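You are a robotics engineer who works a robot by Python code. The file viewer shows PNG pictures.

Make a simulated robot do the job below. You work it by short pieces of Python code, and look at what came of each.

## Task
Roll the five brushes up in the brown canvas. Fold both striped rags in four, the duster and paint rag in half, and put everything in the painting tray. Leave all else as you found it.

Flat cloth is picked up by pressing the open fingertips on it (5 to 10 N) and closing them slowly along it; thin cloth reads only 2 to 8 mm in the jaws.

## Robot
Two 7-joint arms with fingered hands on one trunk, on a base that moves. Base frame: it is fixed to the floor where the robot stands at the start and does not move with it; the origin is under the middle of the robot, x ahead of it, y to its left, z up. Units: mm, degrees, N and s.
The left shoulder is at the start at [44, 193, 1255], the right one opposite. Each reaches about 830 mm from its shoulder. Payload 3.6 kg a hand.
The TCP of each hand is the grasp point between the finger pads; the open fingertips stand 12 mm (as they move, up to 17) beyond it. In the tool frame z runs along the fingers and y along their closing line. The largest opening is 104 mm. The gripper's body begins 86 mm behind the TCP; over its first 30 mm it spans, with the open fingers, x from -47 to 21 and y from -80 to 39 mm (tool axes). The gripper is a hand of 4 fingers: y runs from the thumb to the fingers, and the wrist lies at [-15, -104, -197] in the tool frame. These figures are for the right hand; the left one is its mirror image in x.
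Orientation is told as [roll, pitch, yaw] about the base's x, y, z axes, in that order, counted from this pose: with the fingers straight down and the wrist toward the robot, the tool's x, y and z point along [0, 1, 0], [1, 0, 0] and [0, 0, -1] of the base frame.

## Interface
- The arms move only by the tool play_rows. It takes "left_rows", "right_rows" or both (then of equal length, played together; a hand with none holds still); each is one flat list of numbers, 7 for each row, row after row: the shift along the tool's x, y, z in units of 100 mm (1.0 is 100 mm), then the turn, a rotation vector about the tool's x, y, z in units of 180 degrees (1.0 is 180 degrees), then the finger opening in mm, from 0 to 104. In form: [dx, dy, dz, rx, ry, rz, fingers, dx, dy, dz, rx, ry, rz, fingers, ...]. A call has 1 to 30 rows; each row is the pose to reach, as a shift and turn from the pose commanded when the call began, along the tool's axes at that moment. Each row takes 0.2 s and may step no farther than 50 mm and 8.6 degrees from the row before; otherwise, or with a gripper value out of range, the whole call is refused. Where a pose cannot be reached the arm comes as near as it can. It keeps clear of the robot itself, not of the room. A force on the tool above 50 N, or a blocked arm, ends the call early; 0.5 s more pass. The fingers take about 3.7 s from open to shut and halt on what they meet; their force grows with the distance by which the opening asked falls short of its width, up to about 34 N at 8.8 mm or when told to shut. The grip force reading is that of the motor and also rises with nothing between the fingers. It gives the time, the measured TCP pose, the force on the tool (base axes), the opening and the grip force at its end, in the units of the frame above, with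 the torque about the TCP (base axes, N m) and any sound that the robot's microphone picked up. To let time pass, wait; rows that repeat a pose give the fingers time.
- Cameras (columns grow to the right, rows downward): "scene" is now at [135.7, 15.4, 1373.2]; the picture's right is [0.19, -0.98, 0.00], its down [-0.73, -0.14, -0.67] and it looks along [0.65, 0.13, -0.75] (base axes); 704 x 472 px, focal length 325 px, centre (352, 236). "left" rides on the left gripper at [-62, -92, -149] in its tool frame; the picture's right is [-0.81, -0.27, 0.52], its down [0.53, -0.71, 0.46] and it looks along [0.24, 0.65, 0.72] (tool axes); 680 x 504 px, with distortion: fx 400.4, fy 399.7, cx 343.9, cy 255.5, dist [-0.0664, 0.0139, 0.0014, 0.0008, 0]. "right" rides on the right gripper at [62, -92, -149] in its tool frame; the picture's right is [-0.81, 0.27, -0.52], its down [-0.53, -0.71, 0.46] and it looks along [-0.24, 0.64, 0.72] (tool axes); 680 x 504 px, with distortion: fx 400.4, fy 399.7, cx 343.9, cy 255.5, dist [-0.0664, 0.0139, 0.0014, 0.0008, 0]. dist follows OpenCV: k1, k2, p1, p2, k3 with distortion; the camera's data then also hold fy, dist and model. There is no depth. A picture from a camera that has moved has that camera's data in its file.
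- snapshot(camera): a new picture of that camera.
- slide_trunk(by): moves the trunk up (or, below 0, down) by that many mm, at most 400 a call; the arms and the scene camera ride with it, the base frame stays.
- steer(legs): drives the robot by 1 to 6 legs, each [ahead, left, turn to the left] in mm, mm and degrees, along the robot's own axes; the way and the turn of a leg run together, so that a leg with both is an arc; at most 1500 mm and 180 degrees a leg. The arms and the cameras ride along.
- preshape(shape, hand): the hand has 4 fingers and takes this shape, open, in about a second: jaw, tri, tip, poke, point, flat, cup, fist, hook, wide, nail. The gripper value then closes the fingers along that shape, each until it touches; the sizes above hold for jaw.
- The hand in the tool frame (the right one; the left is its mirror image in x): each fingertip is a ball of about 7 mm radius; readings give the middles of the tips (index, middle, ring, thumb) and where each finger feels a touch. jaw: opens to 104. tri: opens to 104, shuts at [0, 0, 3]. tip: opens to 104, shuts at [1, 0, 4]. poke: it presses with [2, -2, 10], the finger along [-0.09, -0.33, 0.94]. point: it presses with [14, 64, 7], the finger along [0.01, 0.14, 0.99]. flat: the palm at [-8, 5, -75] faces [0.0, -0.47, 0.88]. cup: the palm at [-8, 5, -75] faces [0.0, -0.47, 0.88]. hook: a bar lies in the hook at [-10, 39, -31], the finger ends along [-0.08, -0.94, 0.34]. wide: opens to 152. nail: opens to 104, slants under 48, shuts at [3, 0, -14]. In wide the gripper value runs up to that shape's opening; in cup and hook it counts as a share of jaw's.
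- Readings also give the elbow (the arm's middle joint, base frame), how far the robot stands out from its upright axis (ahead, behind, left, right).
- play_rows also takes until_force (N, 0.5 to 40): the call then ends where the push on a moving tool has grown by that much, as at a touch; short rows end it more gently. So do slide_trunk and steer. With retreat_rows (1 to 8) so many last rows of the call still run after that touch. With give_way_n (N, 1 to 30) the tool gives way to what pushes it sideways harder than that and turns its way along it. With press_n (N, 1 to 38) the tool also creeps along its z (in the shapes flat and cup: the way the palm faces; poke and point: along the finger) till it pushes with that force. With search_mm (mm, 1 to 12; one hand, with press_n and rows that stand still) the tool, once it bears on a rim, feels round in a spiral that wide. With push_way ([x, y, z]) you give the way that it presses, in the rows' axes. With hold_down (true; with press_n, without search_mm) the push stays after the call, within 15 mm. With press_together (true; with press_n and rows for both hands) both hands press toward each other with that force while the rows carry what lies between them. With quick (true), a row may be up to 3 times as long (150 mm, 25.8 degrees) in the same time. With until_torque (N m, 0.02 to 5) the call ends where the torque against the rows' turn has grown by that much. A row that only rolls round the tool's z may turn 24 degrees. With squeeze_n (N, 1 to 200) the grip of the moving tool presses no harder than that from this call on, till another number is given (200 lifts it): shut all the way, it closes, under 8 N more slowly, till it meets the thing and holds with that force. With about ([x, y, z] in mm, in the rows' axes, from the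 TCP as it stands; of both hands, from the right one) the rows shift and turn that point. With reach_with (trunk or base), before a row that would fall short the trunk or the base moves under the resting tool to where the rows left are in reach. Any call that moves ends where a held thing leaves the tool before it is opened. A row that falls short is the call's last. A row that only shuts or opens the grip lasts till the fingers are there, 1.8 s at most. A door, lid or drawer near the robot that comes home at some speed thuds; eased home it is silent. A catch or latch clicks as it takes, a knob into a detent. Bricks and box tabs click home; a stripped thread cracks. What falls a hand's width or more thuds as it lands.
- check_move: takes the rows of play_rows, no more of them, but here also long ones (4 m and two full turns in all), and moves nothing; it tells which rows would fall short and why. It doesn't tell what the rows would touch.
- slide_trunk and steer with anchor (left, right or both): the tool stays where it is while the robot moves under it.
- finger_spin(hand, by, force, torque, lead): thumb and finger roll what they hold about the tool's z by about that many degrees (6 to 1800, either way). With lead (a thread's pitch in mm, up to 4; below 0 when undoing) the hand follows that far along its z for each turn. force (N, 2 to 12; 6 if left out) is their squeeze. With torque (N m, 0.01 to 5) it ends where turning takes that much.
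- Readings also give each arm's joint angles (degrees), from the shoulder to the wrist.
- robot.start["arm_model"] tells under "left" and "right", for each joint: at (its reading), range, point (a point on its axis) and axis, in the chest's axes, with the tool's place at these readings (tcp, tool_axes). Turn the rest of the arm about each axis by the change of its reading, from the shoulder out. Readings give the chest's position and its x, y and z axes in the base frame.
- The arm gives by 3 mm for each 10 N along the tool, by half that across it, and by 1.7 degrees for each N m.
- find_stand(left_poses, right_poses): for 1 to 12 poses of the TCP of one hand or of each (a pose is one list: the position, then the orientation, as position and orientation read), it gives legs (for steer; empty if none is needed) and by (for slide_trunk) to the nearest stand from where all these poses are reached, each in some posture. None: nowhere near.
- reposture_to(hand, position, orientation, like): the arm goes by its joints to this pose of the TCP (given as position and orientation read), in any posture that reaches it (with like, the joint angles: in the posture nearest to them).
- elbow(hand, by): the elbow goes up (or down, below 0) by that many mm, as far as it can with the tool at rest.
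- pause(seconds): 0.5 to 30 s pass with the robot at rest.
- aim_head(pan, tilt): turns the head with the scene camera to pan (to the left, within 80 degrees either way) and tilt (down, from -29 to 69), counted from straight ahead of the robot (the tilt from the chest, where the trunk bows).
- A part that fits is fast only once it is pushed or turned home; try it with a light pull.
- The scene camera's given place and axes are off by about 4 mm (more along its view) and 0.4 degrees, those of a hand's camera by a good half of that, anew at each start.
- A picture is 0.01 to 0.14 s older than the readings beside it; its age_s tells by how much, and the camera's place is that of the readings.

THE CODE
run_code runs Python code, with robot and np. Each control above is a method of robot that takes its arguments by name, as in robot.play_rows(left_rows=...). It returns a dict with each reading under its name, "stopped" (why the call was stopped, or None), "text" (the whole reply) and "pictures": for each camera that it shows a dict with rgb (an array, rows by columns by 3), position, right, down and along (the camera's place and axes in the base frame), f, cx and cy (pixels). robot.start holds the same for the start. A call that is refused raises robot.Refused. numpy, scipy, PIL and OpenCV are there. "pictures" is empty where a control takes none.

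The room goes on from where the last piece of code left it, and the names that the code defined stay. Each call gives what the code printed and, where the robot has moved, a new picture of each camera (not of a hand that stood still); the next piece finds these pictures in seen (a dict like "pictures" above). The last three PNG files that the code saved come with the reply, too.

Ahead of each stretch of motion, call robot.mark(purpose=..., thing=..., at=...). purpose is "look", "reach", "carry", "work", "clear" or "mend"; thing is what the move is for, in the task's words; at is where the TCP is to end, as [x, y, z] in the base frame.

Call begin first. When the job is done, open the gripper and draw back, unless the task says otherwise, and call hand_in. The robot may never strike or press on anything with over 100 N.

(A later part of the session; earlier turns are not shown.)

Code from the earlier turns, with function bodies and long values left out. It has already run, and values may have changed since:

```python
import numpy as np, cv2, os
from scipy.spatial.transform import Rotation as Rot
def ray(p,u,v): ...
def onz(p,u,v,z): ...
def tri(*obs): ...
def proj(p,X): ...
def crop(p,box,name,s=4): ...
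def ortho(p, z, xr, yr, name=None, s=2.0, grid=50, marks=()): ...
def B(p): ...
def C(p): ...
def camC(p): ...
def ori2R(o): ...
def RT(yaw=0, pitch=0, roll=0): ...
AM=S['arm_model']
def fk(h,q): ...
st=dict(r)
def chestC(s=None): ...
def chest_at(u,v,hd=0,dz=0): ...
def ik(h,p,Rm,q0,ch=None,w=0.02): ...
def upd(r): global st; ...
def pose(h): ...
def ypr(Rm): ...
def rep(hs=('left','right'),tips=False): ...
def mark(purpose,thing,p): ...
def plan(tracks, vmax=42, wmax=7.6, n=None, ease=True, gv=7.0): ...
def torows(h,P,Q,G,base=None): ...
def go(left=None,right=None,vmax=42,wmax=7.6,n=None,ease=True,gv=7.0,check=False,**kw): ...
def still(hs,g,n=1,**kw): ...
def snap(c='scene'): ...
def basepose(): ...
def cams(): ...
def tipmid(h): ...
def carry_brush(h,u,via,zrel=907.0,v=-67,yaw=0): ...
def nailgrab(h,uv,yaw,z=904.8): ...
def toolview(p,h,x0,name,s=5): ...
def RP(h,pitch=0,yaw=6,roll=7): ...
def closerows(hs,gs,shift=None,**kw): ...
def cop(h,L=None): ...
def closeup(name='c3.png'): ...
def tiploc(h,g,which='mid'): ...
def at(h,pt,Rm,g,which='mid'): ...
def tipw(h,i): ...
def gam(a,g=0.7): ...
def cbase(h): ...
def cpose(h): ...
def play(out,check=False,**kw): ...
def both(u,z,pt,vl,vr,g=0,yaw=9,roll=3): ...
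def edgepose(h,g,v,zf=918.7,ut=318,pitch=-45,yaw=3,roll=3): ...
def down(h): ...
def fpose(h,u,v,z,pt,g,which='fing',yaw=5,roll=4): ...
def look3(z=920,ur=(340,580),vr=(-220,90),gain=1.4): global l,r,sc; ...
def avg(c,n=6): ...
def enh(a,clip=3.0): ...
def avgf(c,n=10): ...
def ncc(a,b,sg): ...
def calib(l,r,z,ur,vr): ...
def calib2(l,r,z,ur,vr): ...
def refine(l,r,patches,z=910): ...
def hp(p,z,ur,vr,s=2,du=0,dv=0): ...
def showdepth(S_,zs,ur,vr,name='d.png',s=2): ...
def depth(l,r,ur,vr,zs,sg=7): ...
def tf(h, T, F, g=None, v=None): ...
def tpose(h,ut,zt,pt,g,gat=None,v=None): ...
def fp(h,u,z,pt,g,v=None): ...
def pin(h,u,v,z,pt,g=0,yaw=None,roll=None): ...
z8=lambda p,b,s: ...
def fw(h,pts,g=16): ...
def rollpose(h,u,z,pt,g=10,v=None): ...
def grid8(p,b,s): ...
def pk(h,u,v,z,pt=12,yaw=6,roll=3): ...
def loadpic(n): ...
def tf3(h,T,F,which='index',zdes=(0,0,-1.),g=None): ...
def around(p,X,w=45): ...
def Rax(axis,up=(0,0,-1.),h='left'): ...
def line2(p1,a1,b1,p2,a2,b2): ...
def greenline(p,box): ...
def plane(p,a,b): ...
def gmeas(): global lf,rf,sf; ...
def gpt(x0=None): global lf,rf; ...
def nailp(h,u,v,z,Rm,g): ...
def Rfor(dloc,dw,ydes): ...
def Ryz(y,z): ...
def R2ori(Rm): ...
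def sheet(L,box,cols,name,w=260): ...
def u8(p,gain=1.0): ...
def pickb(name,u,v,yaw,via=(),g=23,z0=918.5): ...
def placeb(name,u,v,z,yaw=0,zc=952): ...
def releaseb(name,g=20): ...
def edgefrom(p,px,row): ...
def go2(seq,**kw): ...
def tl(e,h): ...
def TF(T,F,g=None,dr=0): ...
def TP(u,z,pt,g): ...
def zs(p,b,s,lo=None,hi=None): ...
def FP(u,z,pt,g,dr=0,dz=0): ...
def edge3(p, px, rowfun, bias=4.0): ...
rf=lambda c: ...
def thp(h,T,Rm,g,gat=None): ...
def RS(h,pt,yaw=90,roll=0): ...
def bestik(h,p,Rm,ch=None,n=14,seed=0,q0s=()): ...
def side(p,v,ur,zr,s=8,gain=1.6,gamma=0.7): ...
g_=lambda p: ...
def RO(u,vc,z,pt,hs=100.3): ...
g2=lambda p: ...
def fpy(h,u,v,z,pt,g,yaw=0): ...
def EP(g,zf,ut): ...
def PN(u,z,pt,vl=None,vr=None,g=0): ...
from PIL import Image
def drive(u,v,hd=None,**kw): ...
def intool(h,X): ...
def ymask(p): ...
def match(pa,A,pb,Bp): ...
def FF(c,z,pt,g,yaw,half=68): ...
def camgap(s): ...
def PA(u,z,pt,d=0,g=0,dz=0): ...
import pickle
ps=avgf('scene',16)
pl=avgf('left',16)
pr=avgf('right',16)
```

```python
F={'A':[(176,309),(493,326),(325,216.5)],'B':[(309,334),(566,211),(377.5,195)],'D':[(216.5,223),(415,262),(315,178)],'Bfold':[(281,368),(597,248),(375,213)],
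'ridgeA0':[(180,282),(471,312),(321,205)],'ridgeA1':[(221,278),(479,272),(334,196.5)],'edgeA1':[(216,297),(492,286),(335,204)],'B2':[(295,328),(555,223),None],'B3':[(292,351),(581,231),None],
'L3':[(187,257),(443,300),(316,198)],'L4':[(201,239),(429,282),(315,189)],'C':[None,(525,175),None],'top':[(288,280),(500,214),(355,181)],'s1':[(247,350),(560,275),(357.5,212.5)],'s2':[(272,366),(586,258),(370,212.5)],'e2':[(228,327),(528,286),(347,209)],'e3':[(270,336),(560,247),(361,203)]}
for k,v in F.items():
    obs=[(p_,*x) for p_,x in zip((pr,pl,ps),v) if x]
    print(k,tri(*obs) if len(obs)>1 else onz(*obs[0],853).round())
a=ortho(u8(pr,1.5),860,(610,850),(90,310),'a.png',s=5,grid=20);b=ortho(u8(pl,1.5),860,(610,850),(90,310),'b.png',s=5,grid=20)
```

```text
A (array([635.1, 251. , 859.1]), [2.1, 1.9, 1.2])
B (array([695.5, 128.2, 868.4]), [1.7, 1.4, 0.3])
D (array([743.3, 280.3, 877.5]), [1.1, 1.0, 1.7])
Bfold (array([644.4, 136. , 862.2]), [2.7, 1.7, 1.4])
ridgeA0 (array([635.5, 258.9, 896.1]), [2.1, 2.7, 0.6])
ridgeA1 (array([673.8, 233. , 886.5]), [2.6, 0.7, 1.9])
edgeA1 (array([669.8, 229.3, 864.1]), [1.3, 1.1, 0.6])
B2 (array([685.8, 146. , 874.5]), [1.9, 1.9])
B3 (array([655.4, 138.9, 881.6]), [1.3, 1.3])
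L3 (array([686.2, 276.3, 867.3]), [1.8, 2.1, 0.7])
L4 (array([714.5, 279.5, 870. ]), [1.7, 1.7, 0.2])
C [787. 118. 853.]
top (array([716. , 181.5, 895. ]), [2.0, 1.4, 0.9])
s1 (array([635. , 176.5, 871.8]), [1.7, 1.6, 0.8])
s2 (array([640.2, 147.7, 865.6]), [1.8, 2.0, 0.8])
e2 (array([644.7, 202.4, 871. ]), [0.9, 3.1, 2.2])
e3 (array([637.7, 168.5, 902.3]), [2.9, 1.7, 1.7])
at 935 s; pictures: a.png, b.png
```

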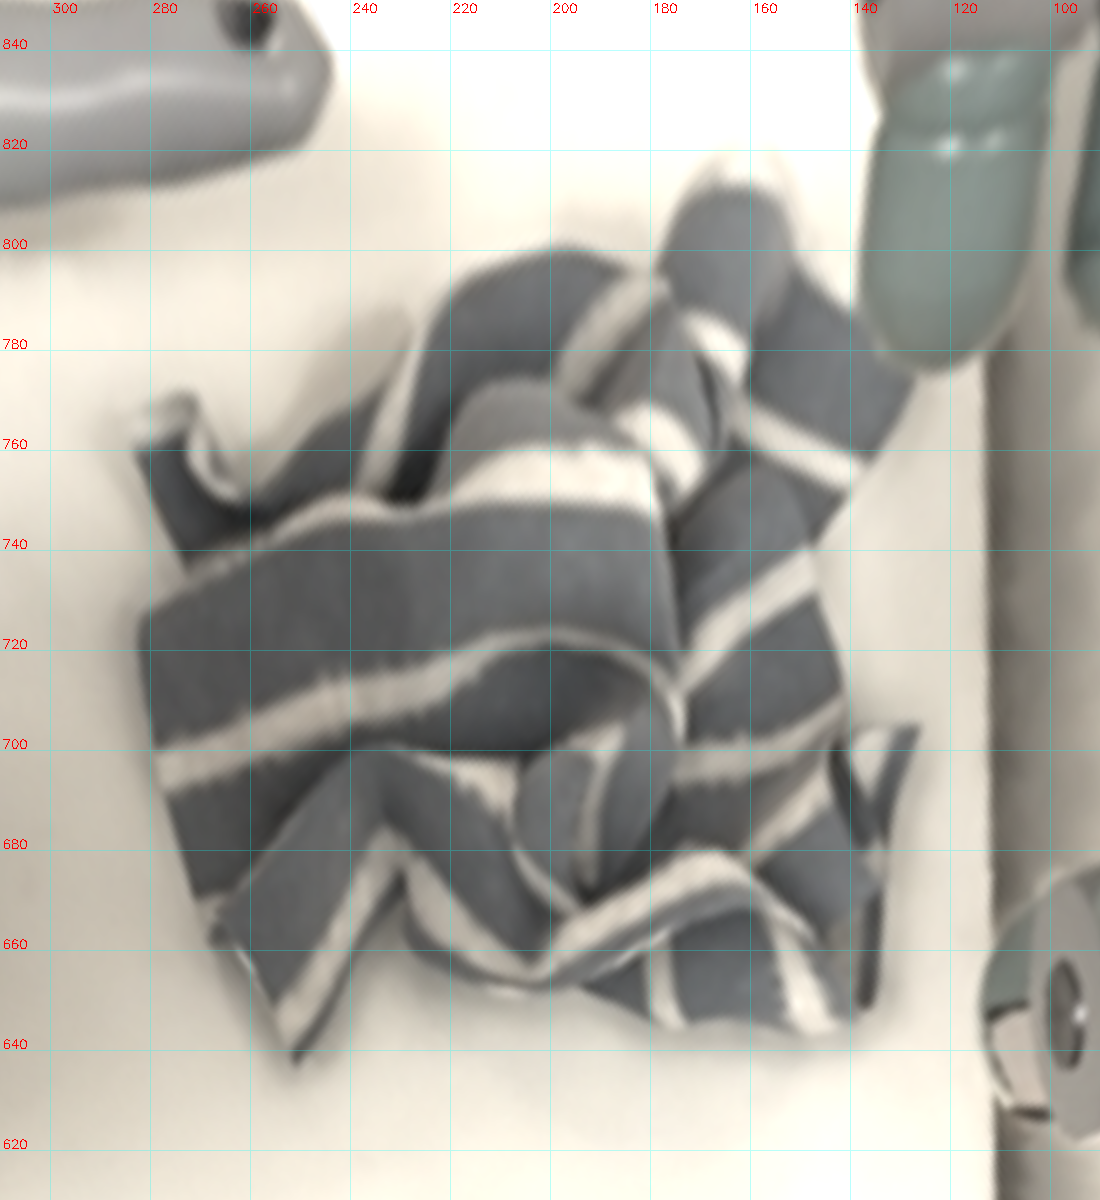

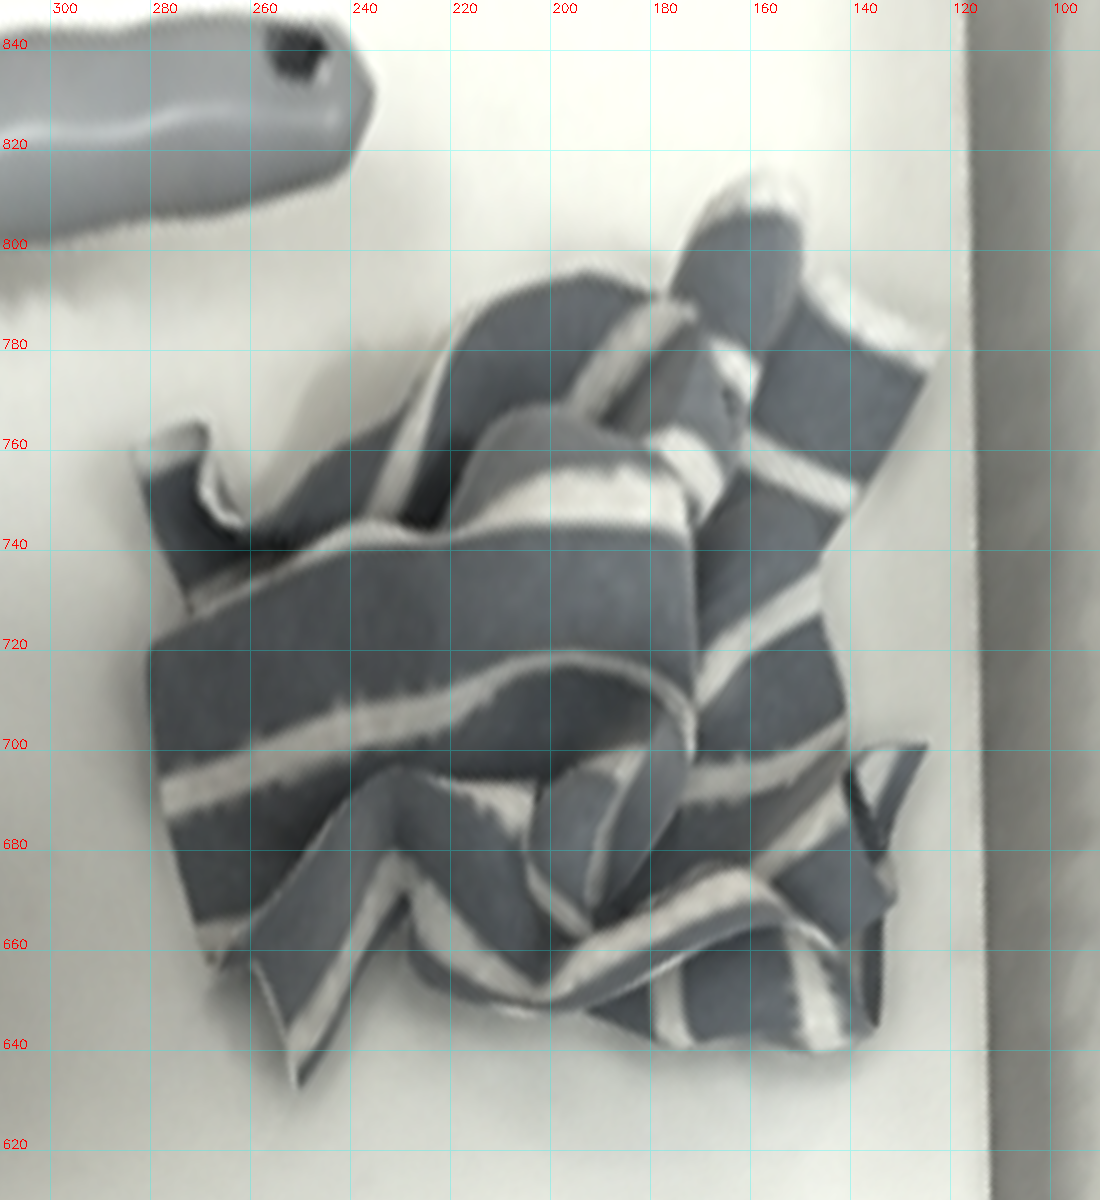

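```python
print({h:AM[h]['range'] for h in('right',)})
def RF(yaw,phi,pitch): return Rot.from_euler('z',yaw,degrees=True).as_matrix()@Rot.from_euler('x',phi,degrees=True).as_matrix()@RT(0,pitch,0)
def chAt(u,v,hd=0,dz=0):
    cp,cR=chestC();bu,bv,bh=basepose();Q=Rot.from_euler('z',hd-bh,degrees=True).as_matrix()
    return (Q@(cp-np.array([bu,bv,0]))+np.array([u,v,dz]),Q@cR)
q0=np.array(st['right_joint angles'],float)
for b in[(50,187),(50,300),(50,380),(50,450),(30,450),(50,520)]:
    for phi in(20,35):
        print(b,phi,ik('right',np.array([649,247,882.]),RF(-33,phi,-42),q0,chAt(*b)))
```

```text
{'right': [[-66.0, 170.0], [-23.0, 147.0], [-147.0, 147.0], [2.0, 144.0], [-164.0, 164.0], [-115.0, 115.0], [-172.0, 172.0]]}
(50, 187) 20 (array([ 55., -21., -90.,  20., -27., -72., 139.]), 18.9, array([ 267.,  138., 1121.]))
(50, 187) 35 (array([ 54., -21., -91.,  18., -31., -70., 157.]), 14.9, array([ 262.,  138., 1116.]))
(50, 300) 20 (array([ 58.,  -0., -98.,  46., -20., -81., 140.]), 0.0, array([ 297.,  141., 1109.]))
(50, 300) 35 (array([ 54.,   2., -93.,  48., -29., -79., 155.]), 0.0, array([ 286.,  129., 1095.]))
(50, 380) 20 (array([ 57.,  14., -94.,  59., -25., -80., 139.]), 0.0, array([ 292.,  144., 1106.]))
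(50, 380) 35 (array([ 53.,  16., -89.,  60., -32., -77., 154.]), 0.0, array([ 278.,  135., 1094.]))
(50, 450) 20 (array([ 55.,  24., -91.,  65., -27., -75., 140.]), 0.0, array([ 279.,  161., 1111.]))
(50, 450) 35 (array([ 47.,  25., -79.,  65., -39., -70., 152.]), 0.0, array([ 253.,  156., 1087.]))
(30, 450) 20 (array([ 57.,  21., -92.,  59., -26., -72., 141.]), 0.0, array([ 268.,  176., 1114.]))
(30, 450) 35 (array([ 51.,  22., -81.,  58., -37., -67., 154.]), 0.1, array([ 247.,  171., 1094.]))
(50, 520) 20 (array([ 54.,  32., -88.,  67., -30., -69., 142.]), 0.0, array([ 262.,  189., 1119.]))
(50, 520) 35 (array([ 45.,  32., -75.,  66., -41., -63., 155.]), 0.0, array([ 236.,  188., 1095.]))
at 935 s; pictures: none, as the robot has not moved
```

```python
mark('reach','striped rag',[632,262,892])
drive(48,415,0)
Rg=RF(-33,30,-42)
dA=np.array([np.cos(np.radians(-33)),np.sin(np.radians(-33)),0]);nA=np.array([-dA[1],dA[0],0]);A0=np.array([635,251,0.])
def TA(s,n,z): return A0+s*dA+n*nA+np.array([0,0,z])
w1=thp('right',TA(-55,14,905),RF(-26,22,-36),50);w2=thp('right',TA(-30,13.5,868),Rg,52)
print(w1[0],w2[0])
r=go(right=[w1,w2],vmax=30,check=True)
if 'every row' in r['text']:
    go(right=[w1,w2],vmax=30);rep(['right'],tips=True)
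```

```text
[-3.4975810801828278, 227.79424252291267, 0.2] None (np.float64(47.4), np.float64(421.0), 0.1)
[615.14184308 274.69731857 924.81231335] [629.82927993 255.85033782 889.2147479 ]
10 rows; every row is in reach
right fingertips at the last pose, as now bent (base frame): [[544.0, 427.0, 905.0], [540.0, 412.0, 897.0], [533.0, 397.0, 891.0], [507.0, 449.0, 871.0]]
t 940.5 stopped: None
  right [629.7 255.5 889.2] ypr [-57.1 -35.5  37.6] w 51.1 gf 0.0 F [ 0.8  0.1 -0.1] q [45, 21, -75, 70, -40, -75, 141] elb [ 245.  139. 1075.]
    tips [[6.6, 32.5, 4.2], [-10.7, 33.2, 3.7], [-27.3, 33.4, 0.0], [0.1, -34.7, 2.0]] -> [[650.4, 237.8, 908.6], [642.1, 224.8, 900.8], [631.5, 212.8, 895.0], [615.9, 279.1, 867.8]] {}
  extra {"right joints allow a turn about the tool's z of": [140.0, -160.0]}
at 940 s; pictures: scene, right, left
```

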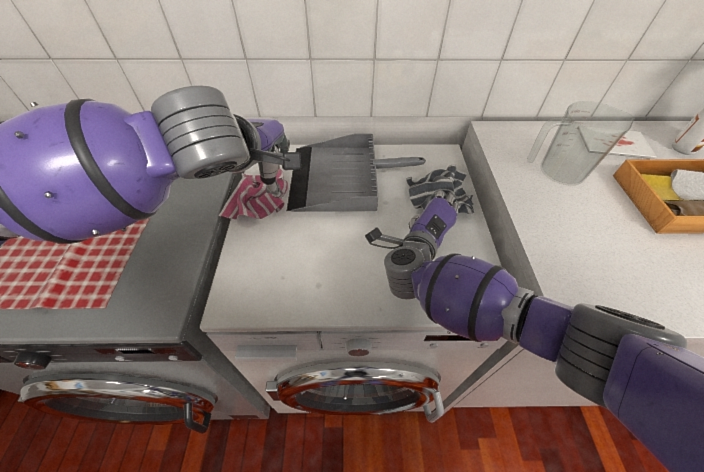

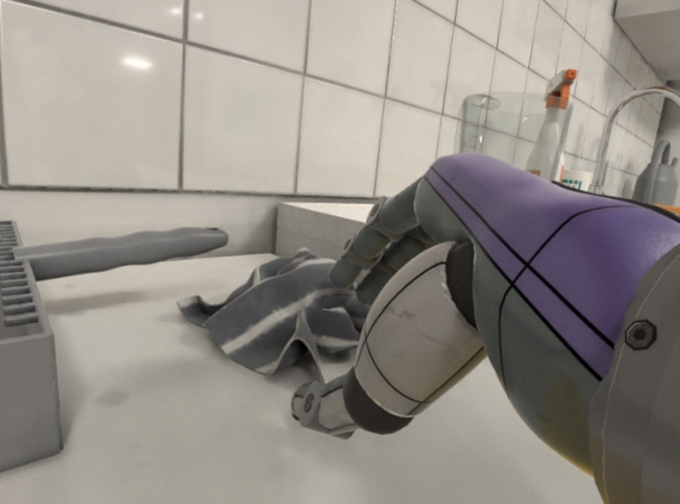

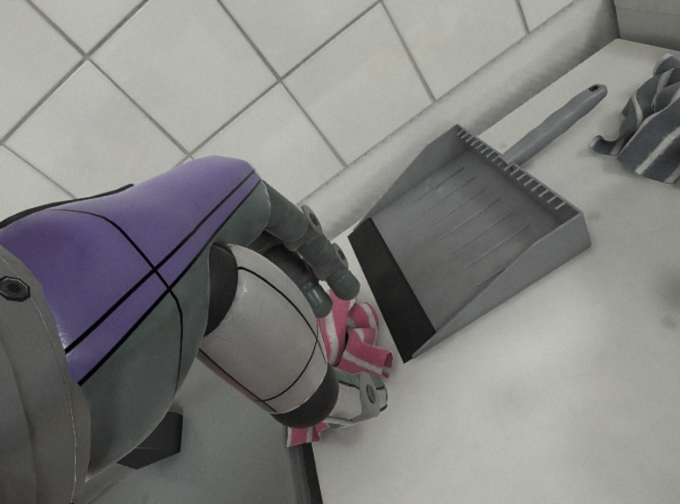

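```python
prA,plA,psA=pr,pl,ps
pr=avgf('right',10)
Image.fromarray(grid8(pr,(240,270,390,430),7)).save('a.png')
for X in[(635.1,251,859.1),(635.5,258.9,896),(615.9,279.1,867.8),TA(0,13.5,868),TA(10,13.5,868)]: print(proj(pr,np.array([X])).round(1))
```

```text
[[334.2 383. ]]
[[327.1 315.4]]
[[313.2 404.4]]
[[308.1 366.4]]
[[307.  356.7]]
at 940 s; pictures: a.png
```

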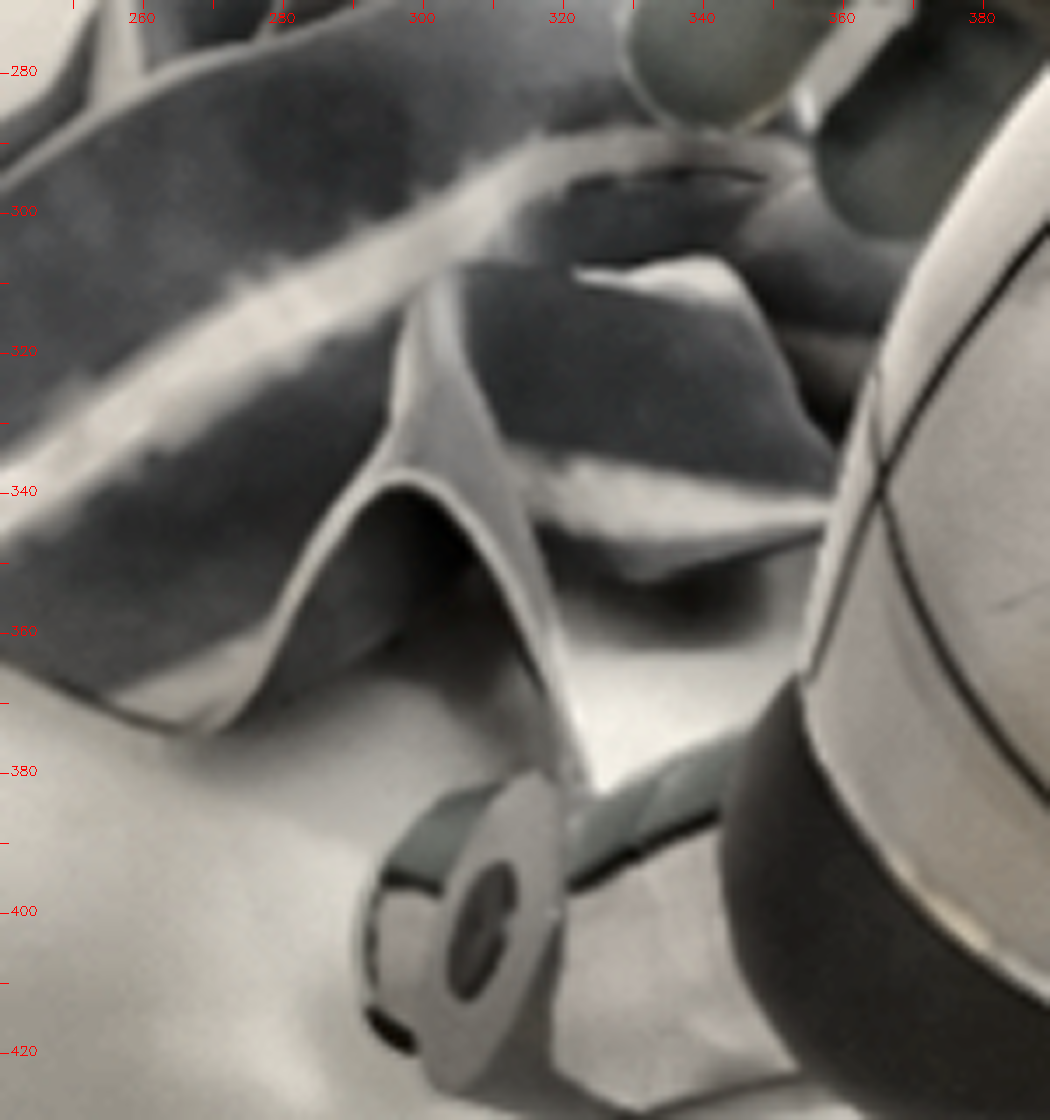

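```python
def snd(X): X=np.array(X);return round((X-A0)@dA,1),round((X-A0)@nA,1),X[2]
for k,obs in{'apex':[(pr,297,338),(plA,473,313),(prA,180.5,286)],'foot':[(pr,268,374),(plA,465,317),(prA,177,281)],'A':[(pr,324,386),(plA,493,326),(prA,176,309)],'ridge_end':[(pr,303,308),(plA,479,272),(prA,221,278)]}.items():
    X,e=tri(*obs);print(k,X,e,snd(X))
print(snd(onz(pr,268,374,853)))
Mo=match(pr,[(272,370),(278,359),(286,346),(292,339),(297,338),(304,342),(311,352),(317,365)],plA,[(464,317),(467,315),(470,312.5),(473,312.5),(478,315),(484,319),(489,323),(493,326)])
print([snd(x) for x in Mo])
```

```text
apex [649.  260.4 876.5] [4.7, 4.1, 1.0] (np.float64(6.6), np.float64(15.5), np.float64(876.5))
foot [665.2 268.9 853.9] [1.4, 3.2, 1.9] (np.float64(15.6), np.float64(31.5), np.float64(853.9))
A [639.8 251.2 853.7] [2.0, 3.0, 1.1] (np.float64(3.9), np.float64(2.8), np.float64(853.7))
ridge_end [682.6 234.7 878.4] [2.6, 3.5, 1.3] (np.float64(48.8), np.float64(12.3), np.float64(878.4))
(np.float64(18.8), np.float64(32.7), np.float64(853.0))
(272, 370) [464. 317.] [660.6 269.4 858.4] [1.6, 1.6]
(278, 359) [464. 317.] [655.  269.3 866.7] [2.1, 2.1]
(286, 346) [464. 317.] [648.5 269.2 876.2] [2.4, 2.4]
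(292, 339) [464. 317.] [644.6 268.9 881.4] [2.3, 2.3]
(297, 338) [464. 317.] [642.6 268.3 883.1] [1.5, 1.5]
(304, 342) [465. 316.] [642.1 266.  881.7] [0.0, 0.0]
(311, 352) [474. 313.] [646.3 258.1 872.8] [0.0, 0.0]
(317, 365) [480. 317.] [644.4 255.2 865.8] [0.0, 0.0]
len 53.89376055543295
[(np.float64(11.4), np.float64(29.4), np.float64(858.4)), (np.float64(6.8), np.float64(26.2), np.float64(866.7)), (np.float64(1.4), np.float64(22.6), np.float64(876.2)), (np.float64(-1.7), np.float64(20.2), np.float64(881.4)), (np.float64(-3.0), np.float64(18.6), np.float64(883.1)), (np.float64(-2.2), np.float64(16.4), np.float64(881.7)), (np.float64(5.6), np.float64(12.1), np.float64(872.8)), (np.float64(5.6), np.float64(8.6), np.float64(865.8))]
at 940 s; pictures: none, as the robot has not moved
```

```python
mark('reach','striped rag',TA(22,12,874))
W=[thp('right',TA(-14,17,864),Rg,38),thp('right',TA(0,17.5,863),Rg,29),thp('right',TA(12,17.5,864),Rg,20)]
go(right=W,vmax=9,gv=6);rep(['right'],tips=True)
pr=avgf('right',6);Image.fromarray(grid8(pr,(240,250,420,430),6)).save('a.png')
```

```text
t 942.4 stopped: None
  right [659.8 247.9 876.2] ypr [-57.3 -35.1  38. ] w 20.6 gf 11.3 F [ 0.4 -0.   0.1] q [47, 17, -74, 58, -41, -68, 145] elb [ 259.  162. 1078.]
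    tips [[6.2, 13.7, 3.3], [-11.6, 15.7, 2.8], [-27.7, 13.8, 1.1], [1.9, -12.2, 0.5]] -> [[671.3, 242.8, 885.1], [663.4, 228.6, 877.6], [653.7, 218.3, 869.5], [655.7, 257.7, 869.8]] {}
  extra {"right joints allow a turn about the tool's z of": [260.0, -160.0]}
at 943 s; pictures: scene, right, a.png
```

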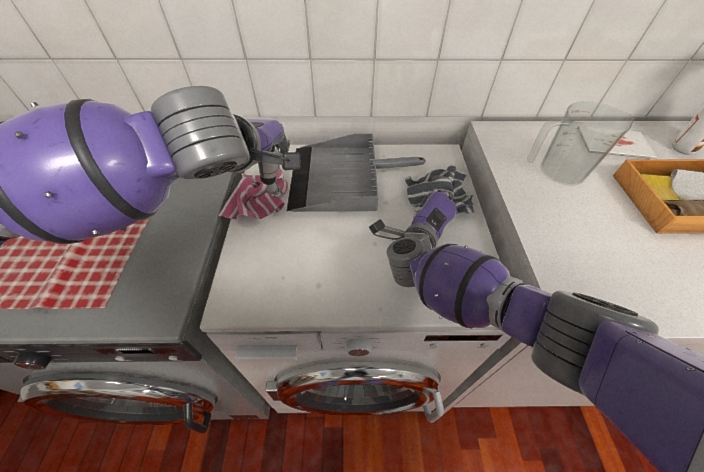

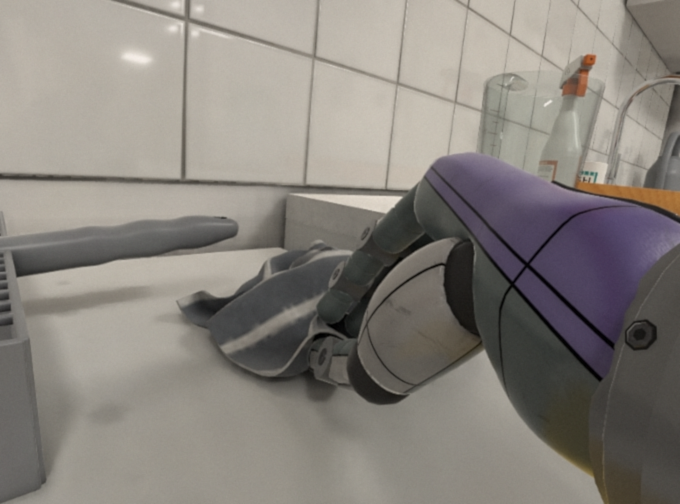

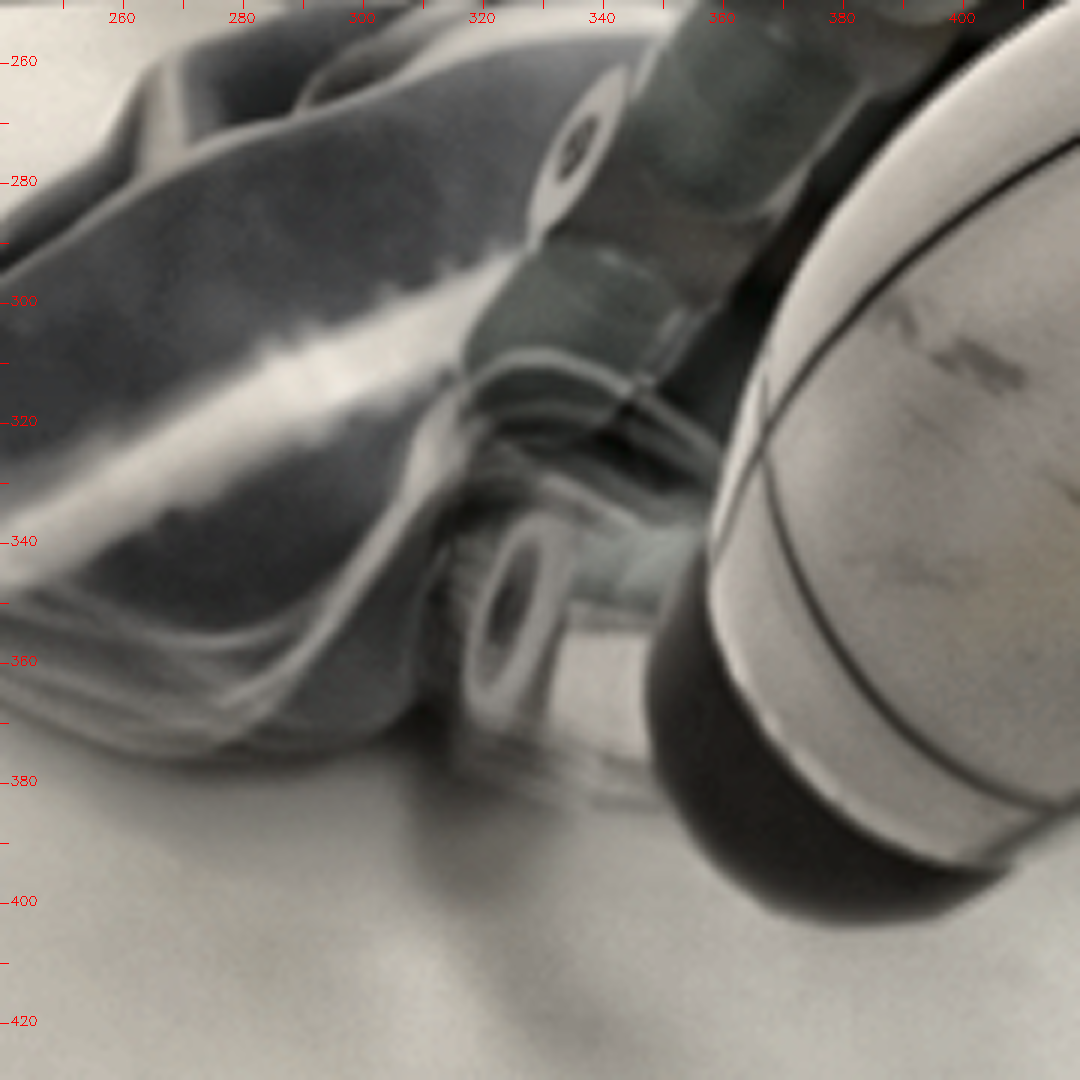

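```python
still('right',0,4,squeeze_n=14);rep(['right'],tips=True)
pr=avgf('right',1);Image.fromarray(grid8(pr,(240,250,420,430),6)).save('a.png')
```

```text
t 944.8 stopped: None
  right [660.  247.6 875.9] ypr [-57.3 -35.1  38. ] w 5.9 gf 14.0 F [ 0.4 -0.   0. ] q [47, 17, -74, 57, -41, -68, 145] elb [ 259.  162. 1078.]
    tips [[6.7, 8.4, 2.6], [-10.3, 5.9, 1.9], [-27.9, 4.5, 0.7], [1.0, -3.8, 1.2]] -> [[668.9, 246.5, 882.4], [659.2, 235.9, 872.9], [649.4, 224.2, 864.0], [659.7, 250.8, 873.4]] {}
  extra {'left_mean force': [0.5, -0.69, 0.82], 'right_mean force': [0.37, 0.11, 0.09], "right joints allow a turn about the tool's z of": [260.0, -160.0]}
at 945 s; pictures: scene, right, a.png
```

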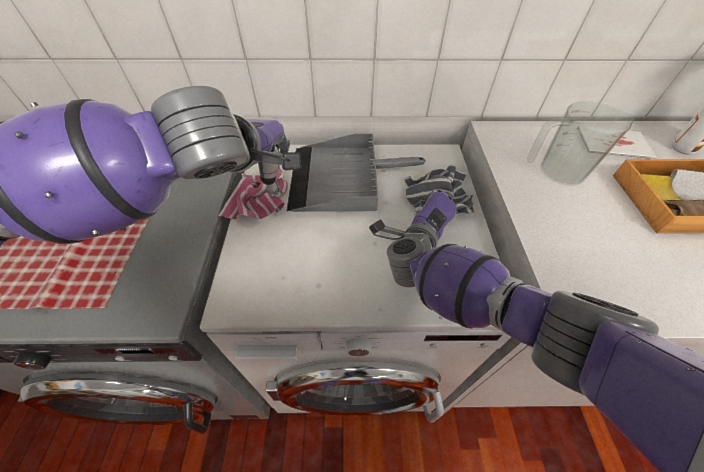

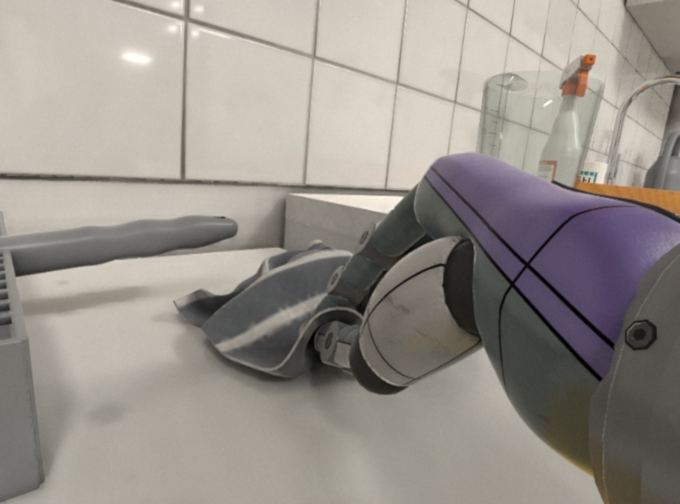

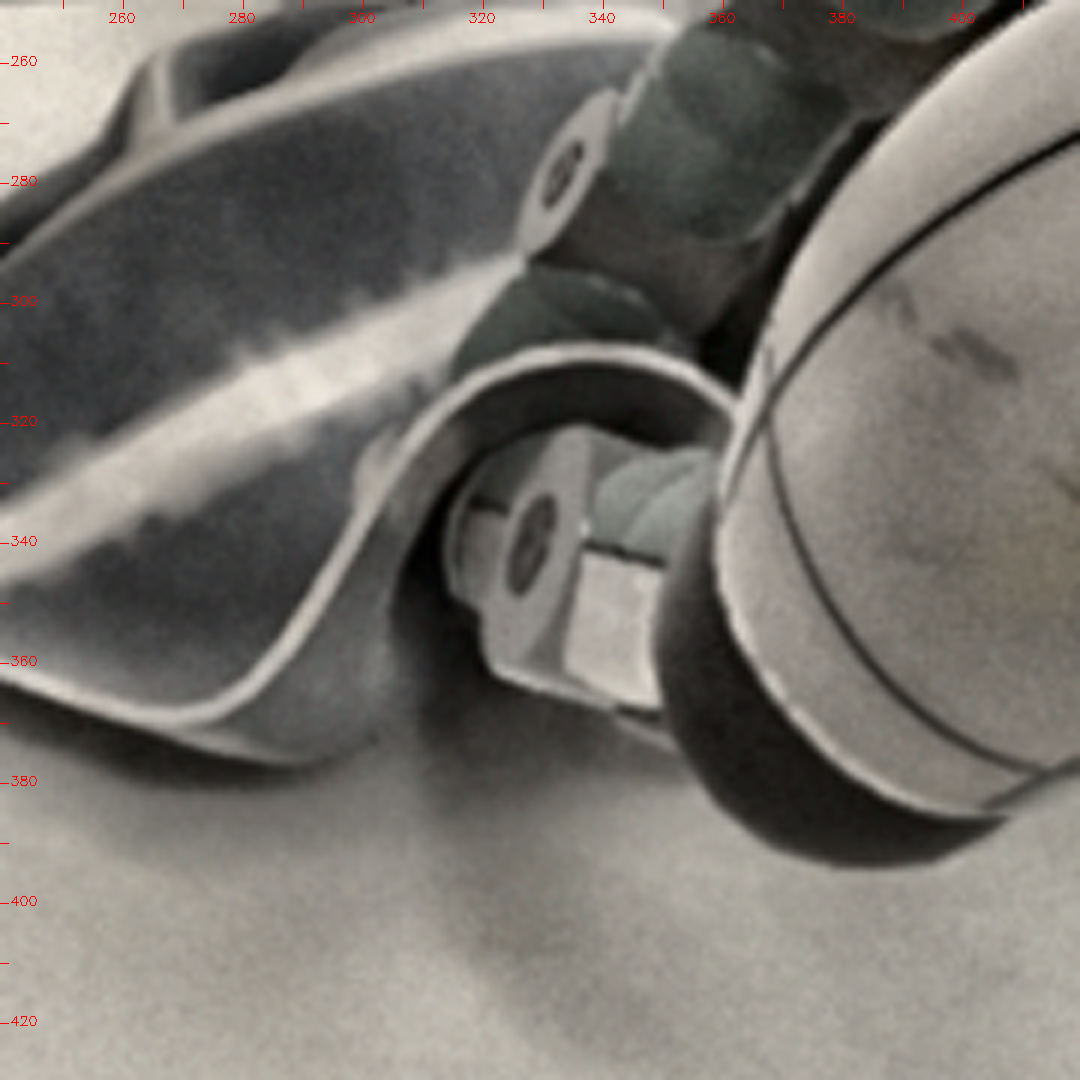

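```python
YR=[5,2]
mark('carry','striped rag',[520,340,1195])
W=[([650,252,905],RF(-30,26,-40),0),([600,285,1020],RF(-15,12,-32),0),pin('right',540,325,1140,-24),pin('right',520,340,1192,-22)]
r=go(right=W,vmax=28,check=True)
if 'every row' in r['text']:
    go(right=W,vmax=28);rep(['right'],tips=True)
import time;time.sleep(2.5)
ps=avgf('scene',4);pl=avgf('left',4);pr=avgf('right',4)
Image.fromarray(u8(pl,1.2)['rgb']).save('a.png')
```

```text
15 rows; every row is in reach
right fingertips at the last pose, as now bent (base frame): [[396.0, 490.0, 1195.0], [400.0, 475.0, 1195.0], [405.0, 458.0, 1195.0], [387.0, 481.0, 1193.0]]
t 948.8 stopped: None
  right [ 517.6  340.8 1194.3] ypr [  5.5 -22.2  -0.3] w 5.6 gf 14.0 F [ 0.1  0.1 -0.2] q [83, 42, -68, 131, 31, -91, 71] elb [ 300.   36. 1257.]
    tips [[6.7, 8.4, 2.6], [-10.3, 5.9, 1.9], [-27.8, 4.2, 0.8], [0.2, -4.3, -0.3]] -> [[525.7, 348.3, 1195.0], [524.7, 331.1, 1194.8], [524.4, 313.5, 1195.3], [513.5, 340.6, 1193.0]] {}
  extra {"right joints allow a turn about the tool's z of": [90.0, -240.0]}
at 953 s; pictures: scene, right, a.png
```

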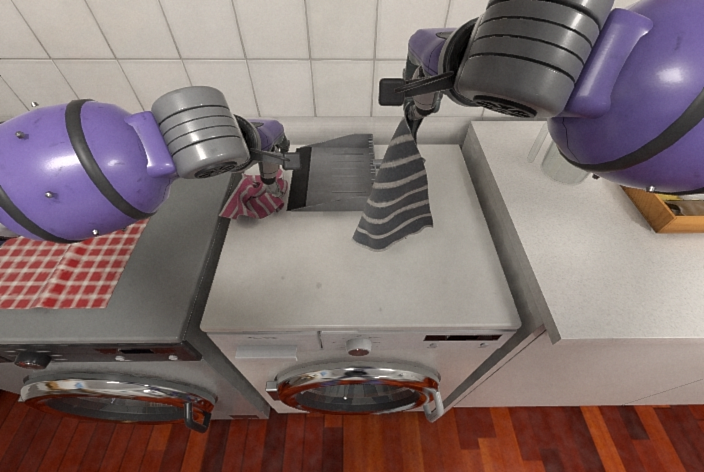

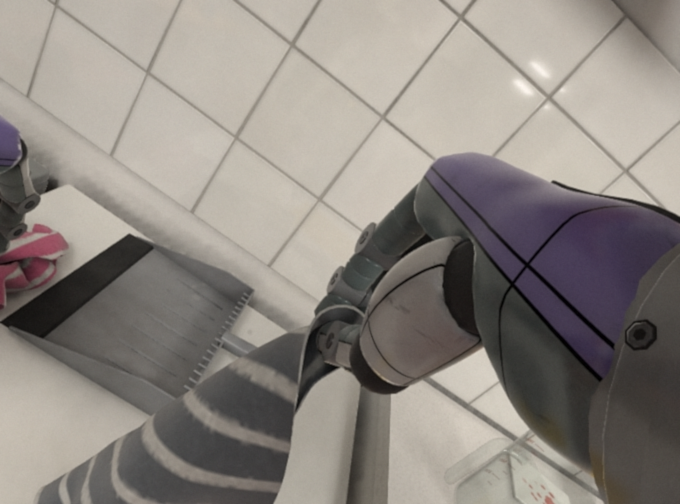

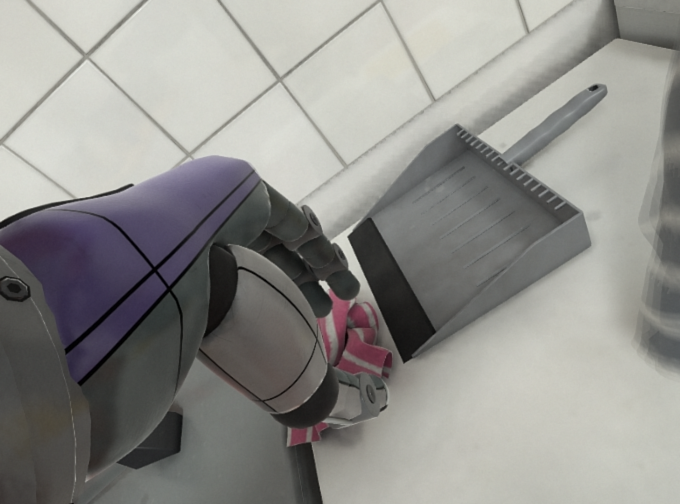

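```python
upd(robot.pause(seconds=3))
qs=[snap('scene') for _ in range(3)]
ps=qs[-1];pr=snap('right');pl=snap('left')
Image.fromarray(np.hstack([grid8(q,(335,90,455,270),4) for q in qs])).save('a.png')
Image.fromarray(grid8(pr,(0,280,400,504),3)).save('b.png');print(st['clock'])
```

```text
959.2
at 960 s; pictures: scene, a.png, b.png
```

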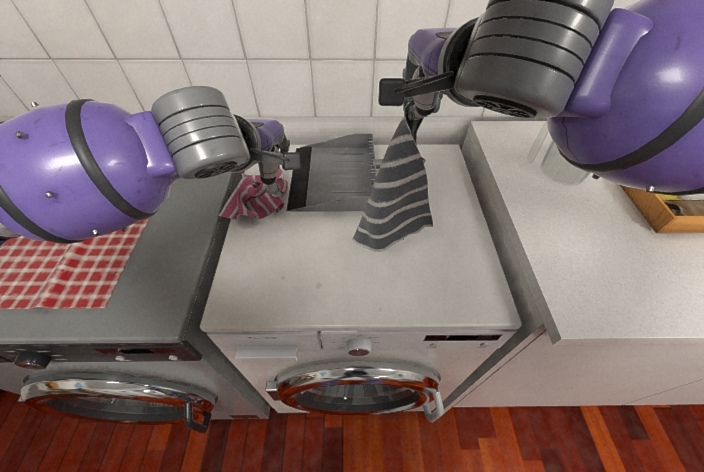

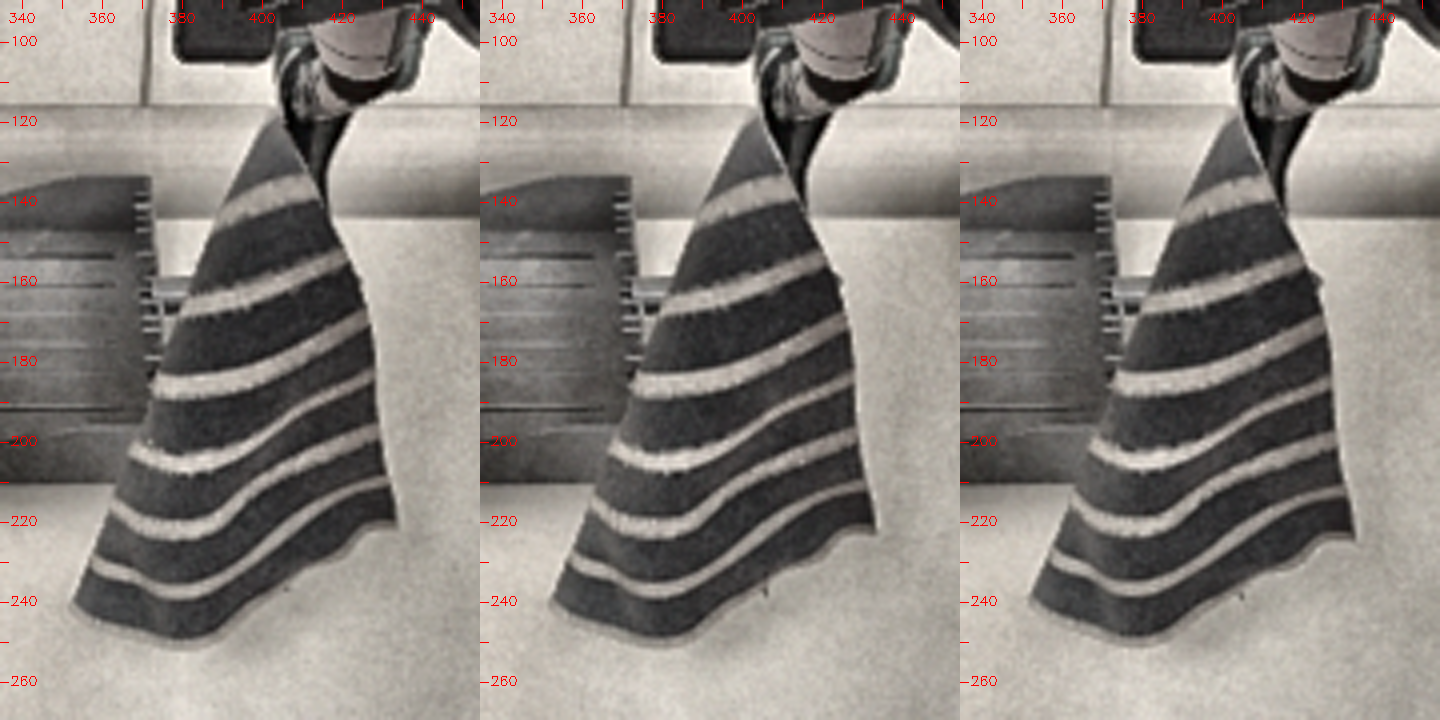

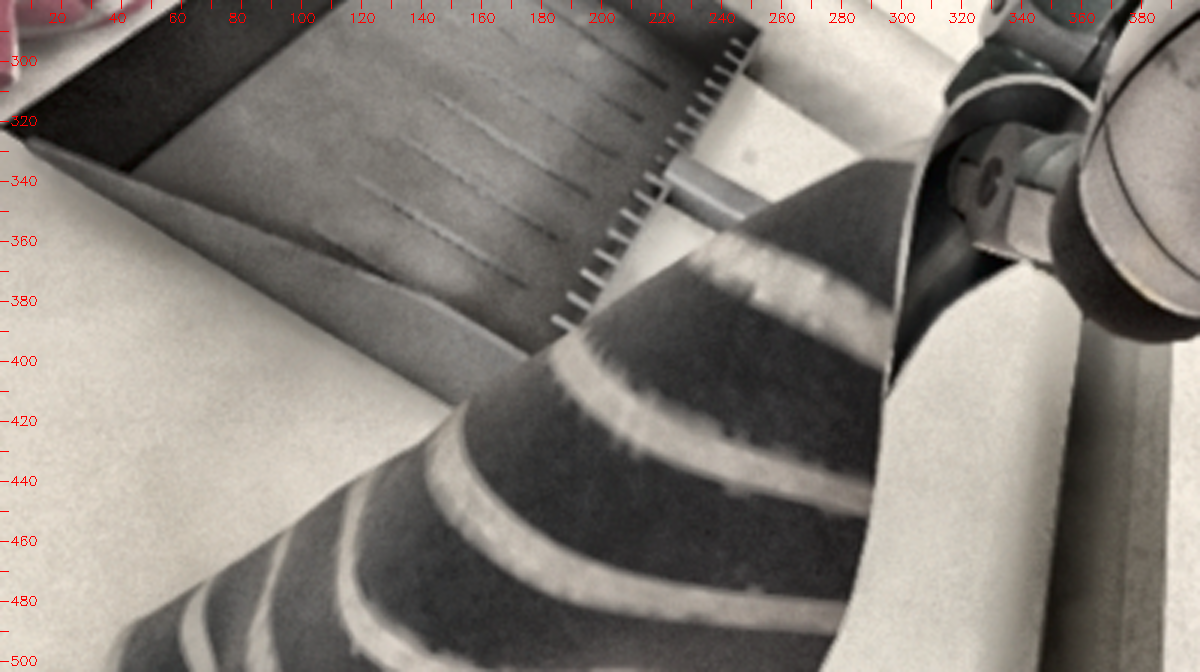

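```python
ps=avgf('scene',6);pr=avgf('right',6)
for a,b in[((297,392),(411.5,135.5)),((290,447),(421,153.5)),((281,486),(427,169.5))]: print(tri((pr,*a),(ps,*b)))
Mo=match(pr,[(260,485),(230,484),(200,479),(170,467),(148,445)],ps,[(427,169.5),(420,172.5),(410,177),(400,182),(390,185),(380,186),(373,185)])
P0=pose('right')[0]
def onsph(p,x,y,c,r):
    o,d=ray(p,x,y);b=(o-c)@d;q=b*b-((o-c)@(o-c)-r*r);return (o+d*(-b+np.sqrt(max(q,0)))).round()
for r_ in(215,225,235): print(r_,onsph(ps,434,222,P0,r_))
Image.fromarray(grid8(ps,(335,90,455,270),6)).save('a.png')
```

```text
(array([ 492.7,  343.8, 1173.9]), [0.3, 0.3])
(array([ 487.3,  329. , 1149.2]), [1.2, 1.2])
(array([ 487.5,  316.2, 1121.3]), [1.5, 1.5])
(260, 485) [418. 173.] [ 484.1  327.  1118.1] [0.1, 0.1]
(230, 484) [409. 178.] [ 479.6  340.1 1114.2] [0.1, 0.1]
(200, 479) [400. 182.] [ 479.6  352.3 1105.5] [0.0, 0.0]
(170, 467) [389. 185.] [ 481.9  366.5 1097.6] [0.0, 0.0]
(148, 445) [378. 186.] [ 491.9  380.7 1086.8] [0.0, 0.0]
len 66.23772823016557
215 [504. 276. 989.]
225 [512. 273. 980.]
235 [520. 270. 970.]
at 960 s; pictures: a.png
```

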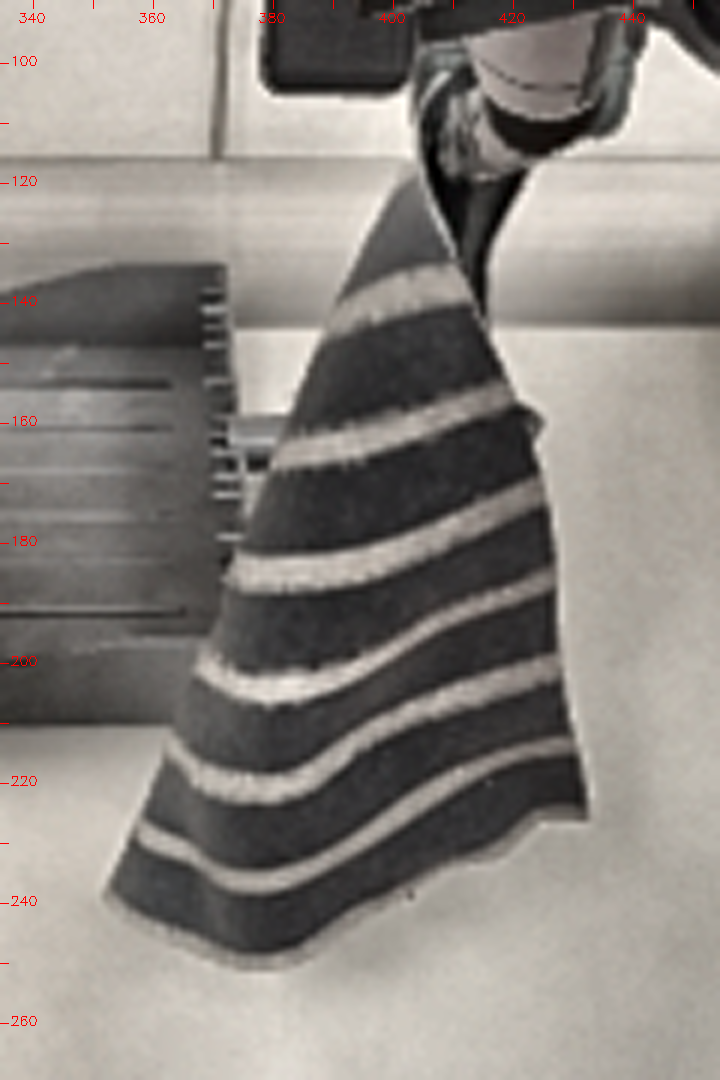

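```python
def RH(h,yaw,down):
    a=np.radians(yaw);d=np.radians(down);z=np.array([np.cos(a)*np.cos(d),np.sin(a)*np.cos(d),-np.sin(d)])
    s=1 if h=='left' else -1;y=s*np.array([-np.sin(a),np.cos(a),0]);return np.stack([np.cross(y,z),y,z],1)
q=np.array(st['right_joint angles'],float)
for yaw,P in[(40,(515,350,1194)),(80,(505,370,1194)),(120,(495,385,1194)),(145,(490,390,1194)),(165,(490,390,1194))]:
    r=ik('right',np.array(P,float),RT(yaw,-20,0),q);q=r[0];print(yaw,r)
q=np.array(st['left_joint angles'],float)
for dn,P in[(60,(540,540,1050)),(35,(540,520,1030)),(15,(540,490,1020)),(15,(535,420,1012))]:
    r=ik('left',np.array(P,float),RH('left',-97,dn),q);q=r[0];print(dn,r)
print(AM['left']['range'])
```

```text
40 (array([ 79.,  53., -61., 122.,  62., -56.,  30.]), 0.0, array([ 259.,   -7., 1257.]))
80 (array([ 71.,  41., -45.,  99., 103., -69., -32.]), 0.0, array([ 290.,   39., 1217.]))
120 (array([  80.,   21.,  -46.,   66.,  116., -103.,  -69.]), 0.0, array([ 347.,  133., 1239.]))
145 (array([ 101.,   12.,  -92.,   40.,  148., -113., -103.]), 0.1, array([ 368.,  194., 1330.]))
165 (array([ 112.,    7., -118.,   45.,  162., -113., -124.]), 29.4, array([ 364.,  216., 1376.]))
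60 (array([ 61.,  54., -61., 106.,  65., -48.,  51.]), 0.0, array([ 229.,  851., 1202.]))
35 (array([ 44.,  50., -47.,  95.,  94., -34.,  26.]), 0.0, array([ 202.,  837., 1147.]))
15 (array([ 32.,  36., -32.,  85., 114., -39.,   5.]), 0.0, array([ 186.,  784., 1082.]))
15 (array([ 34.,  31., -39.,  87., 105., -30.,  12.]), 0.0, array([ 198.,  757., 1071.]))
[[-66.0, 170.0], [-23.0, 147.0], [-147.0, 147.0], [2.0, 144.0], [-164.0, 164.0], [-115.0, 115.0], [-172.0, 172.0]]
at 960 s; pictures: none, as the robot has not moved
```

```python
mark('reach','striped rag',[608,460,1025])
Lw=[([565,530,1052],RH('left',-108,55),40),([598,490,1035],RH('left',-122,28),40),([610,464,1026],RH('left',-128,15),40)]
Rw=[([512,360,1194],RT(45,-21,0),0),([505,385,1194],RT(88,-20,0),0),([500,400,1194],RT(120,-20,0),0)]
r=go(left=Lw,right=Rw,vmax=20,wmax=6,check=True)
if 'every row' in r['text']:
    go(left=Lw,right=Rw,vmax=20,wmax=6);rep()
    time.sleep(2.5)
```

```text
21 rows; left hand would fall short: row 17, 18, 19, 20, 21 (row 17: the arm is stretched; short by 5.0 mm and 2.0 degrees; the last pose is in reach with the trunk moved by -100.0 mm; with reach_with the robot looks for a place from which the rows are in reach)
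left fingertips at the last pose, as now bent (base frame): [[463.0, 613.0, 1031.0], [465.0, 617.0, 1014.0], [468.0, 625.0, 999.0], [413.0, 634.0, 1025.0]]
right fingertips at the last pose, as now bent (base frame): [[345.0, 534.0, 1194.0], [357
at 960 s; pictures: scene
```

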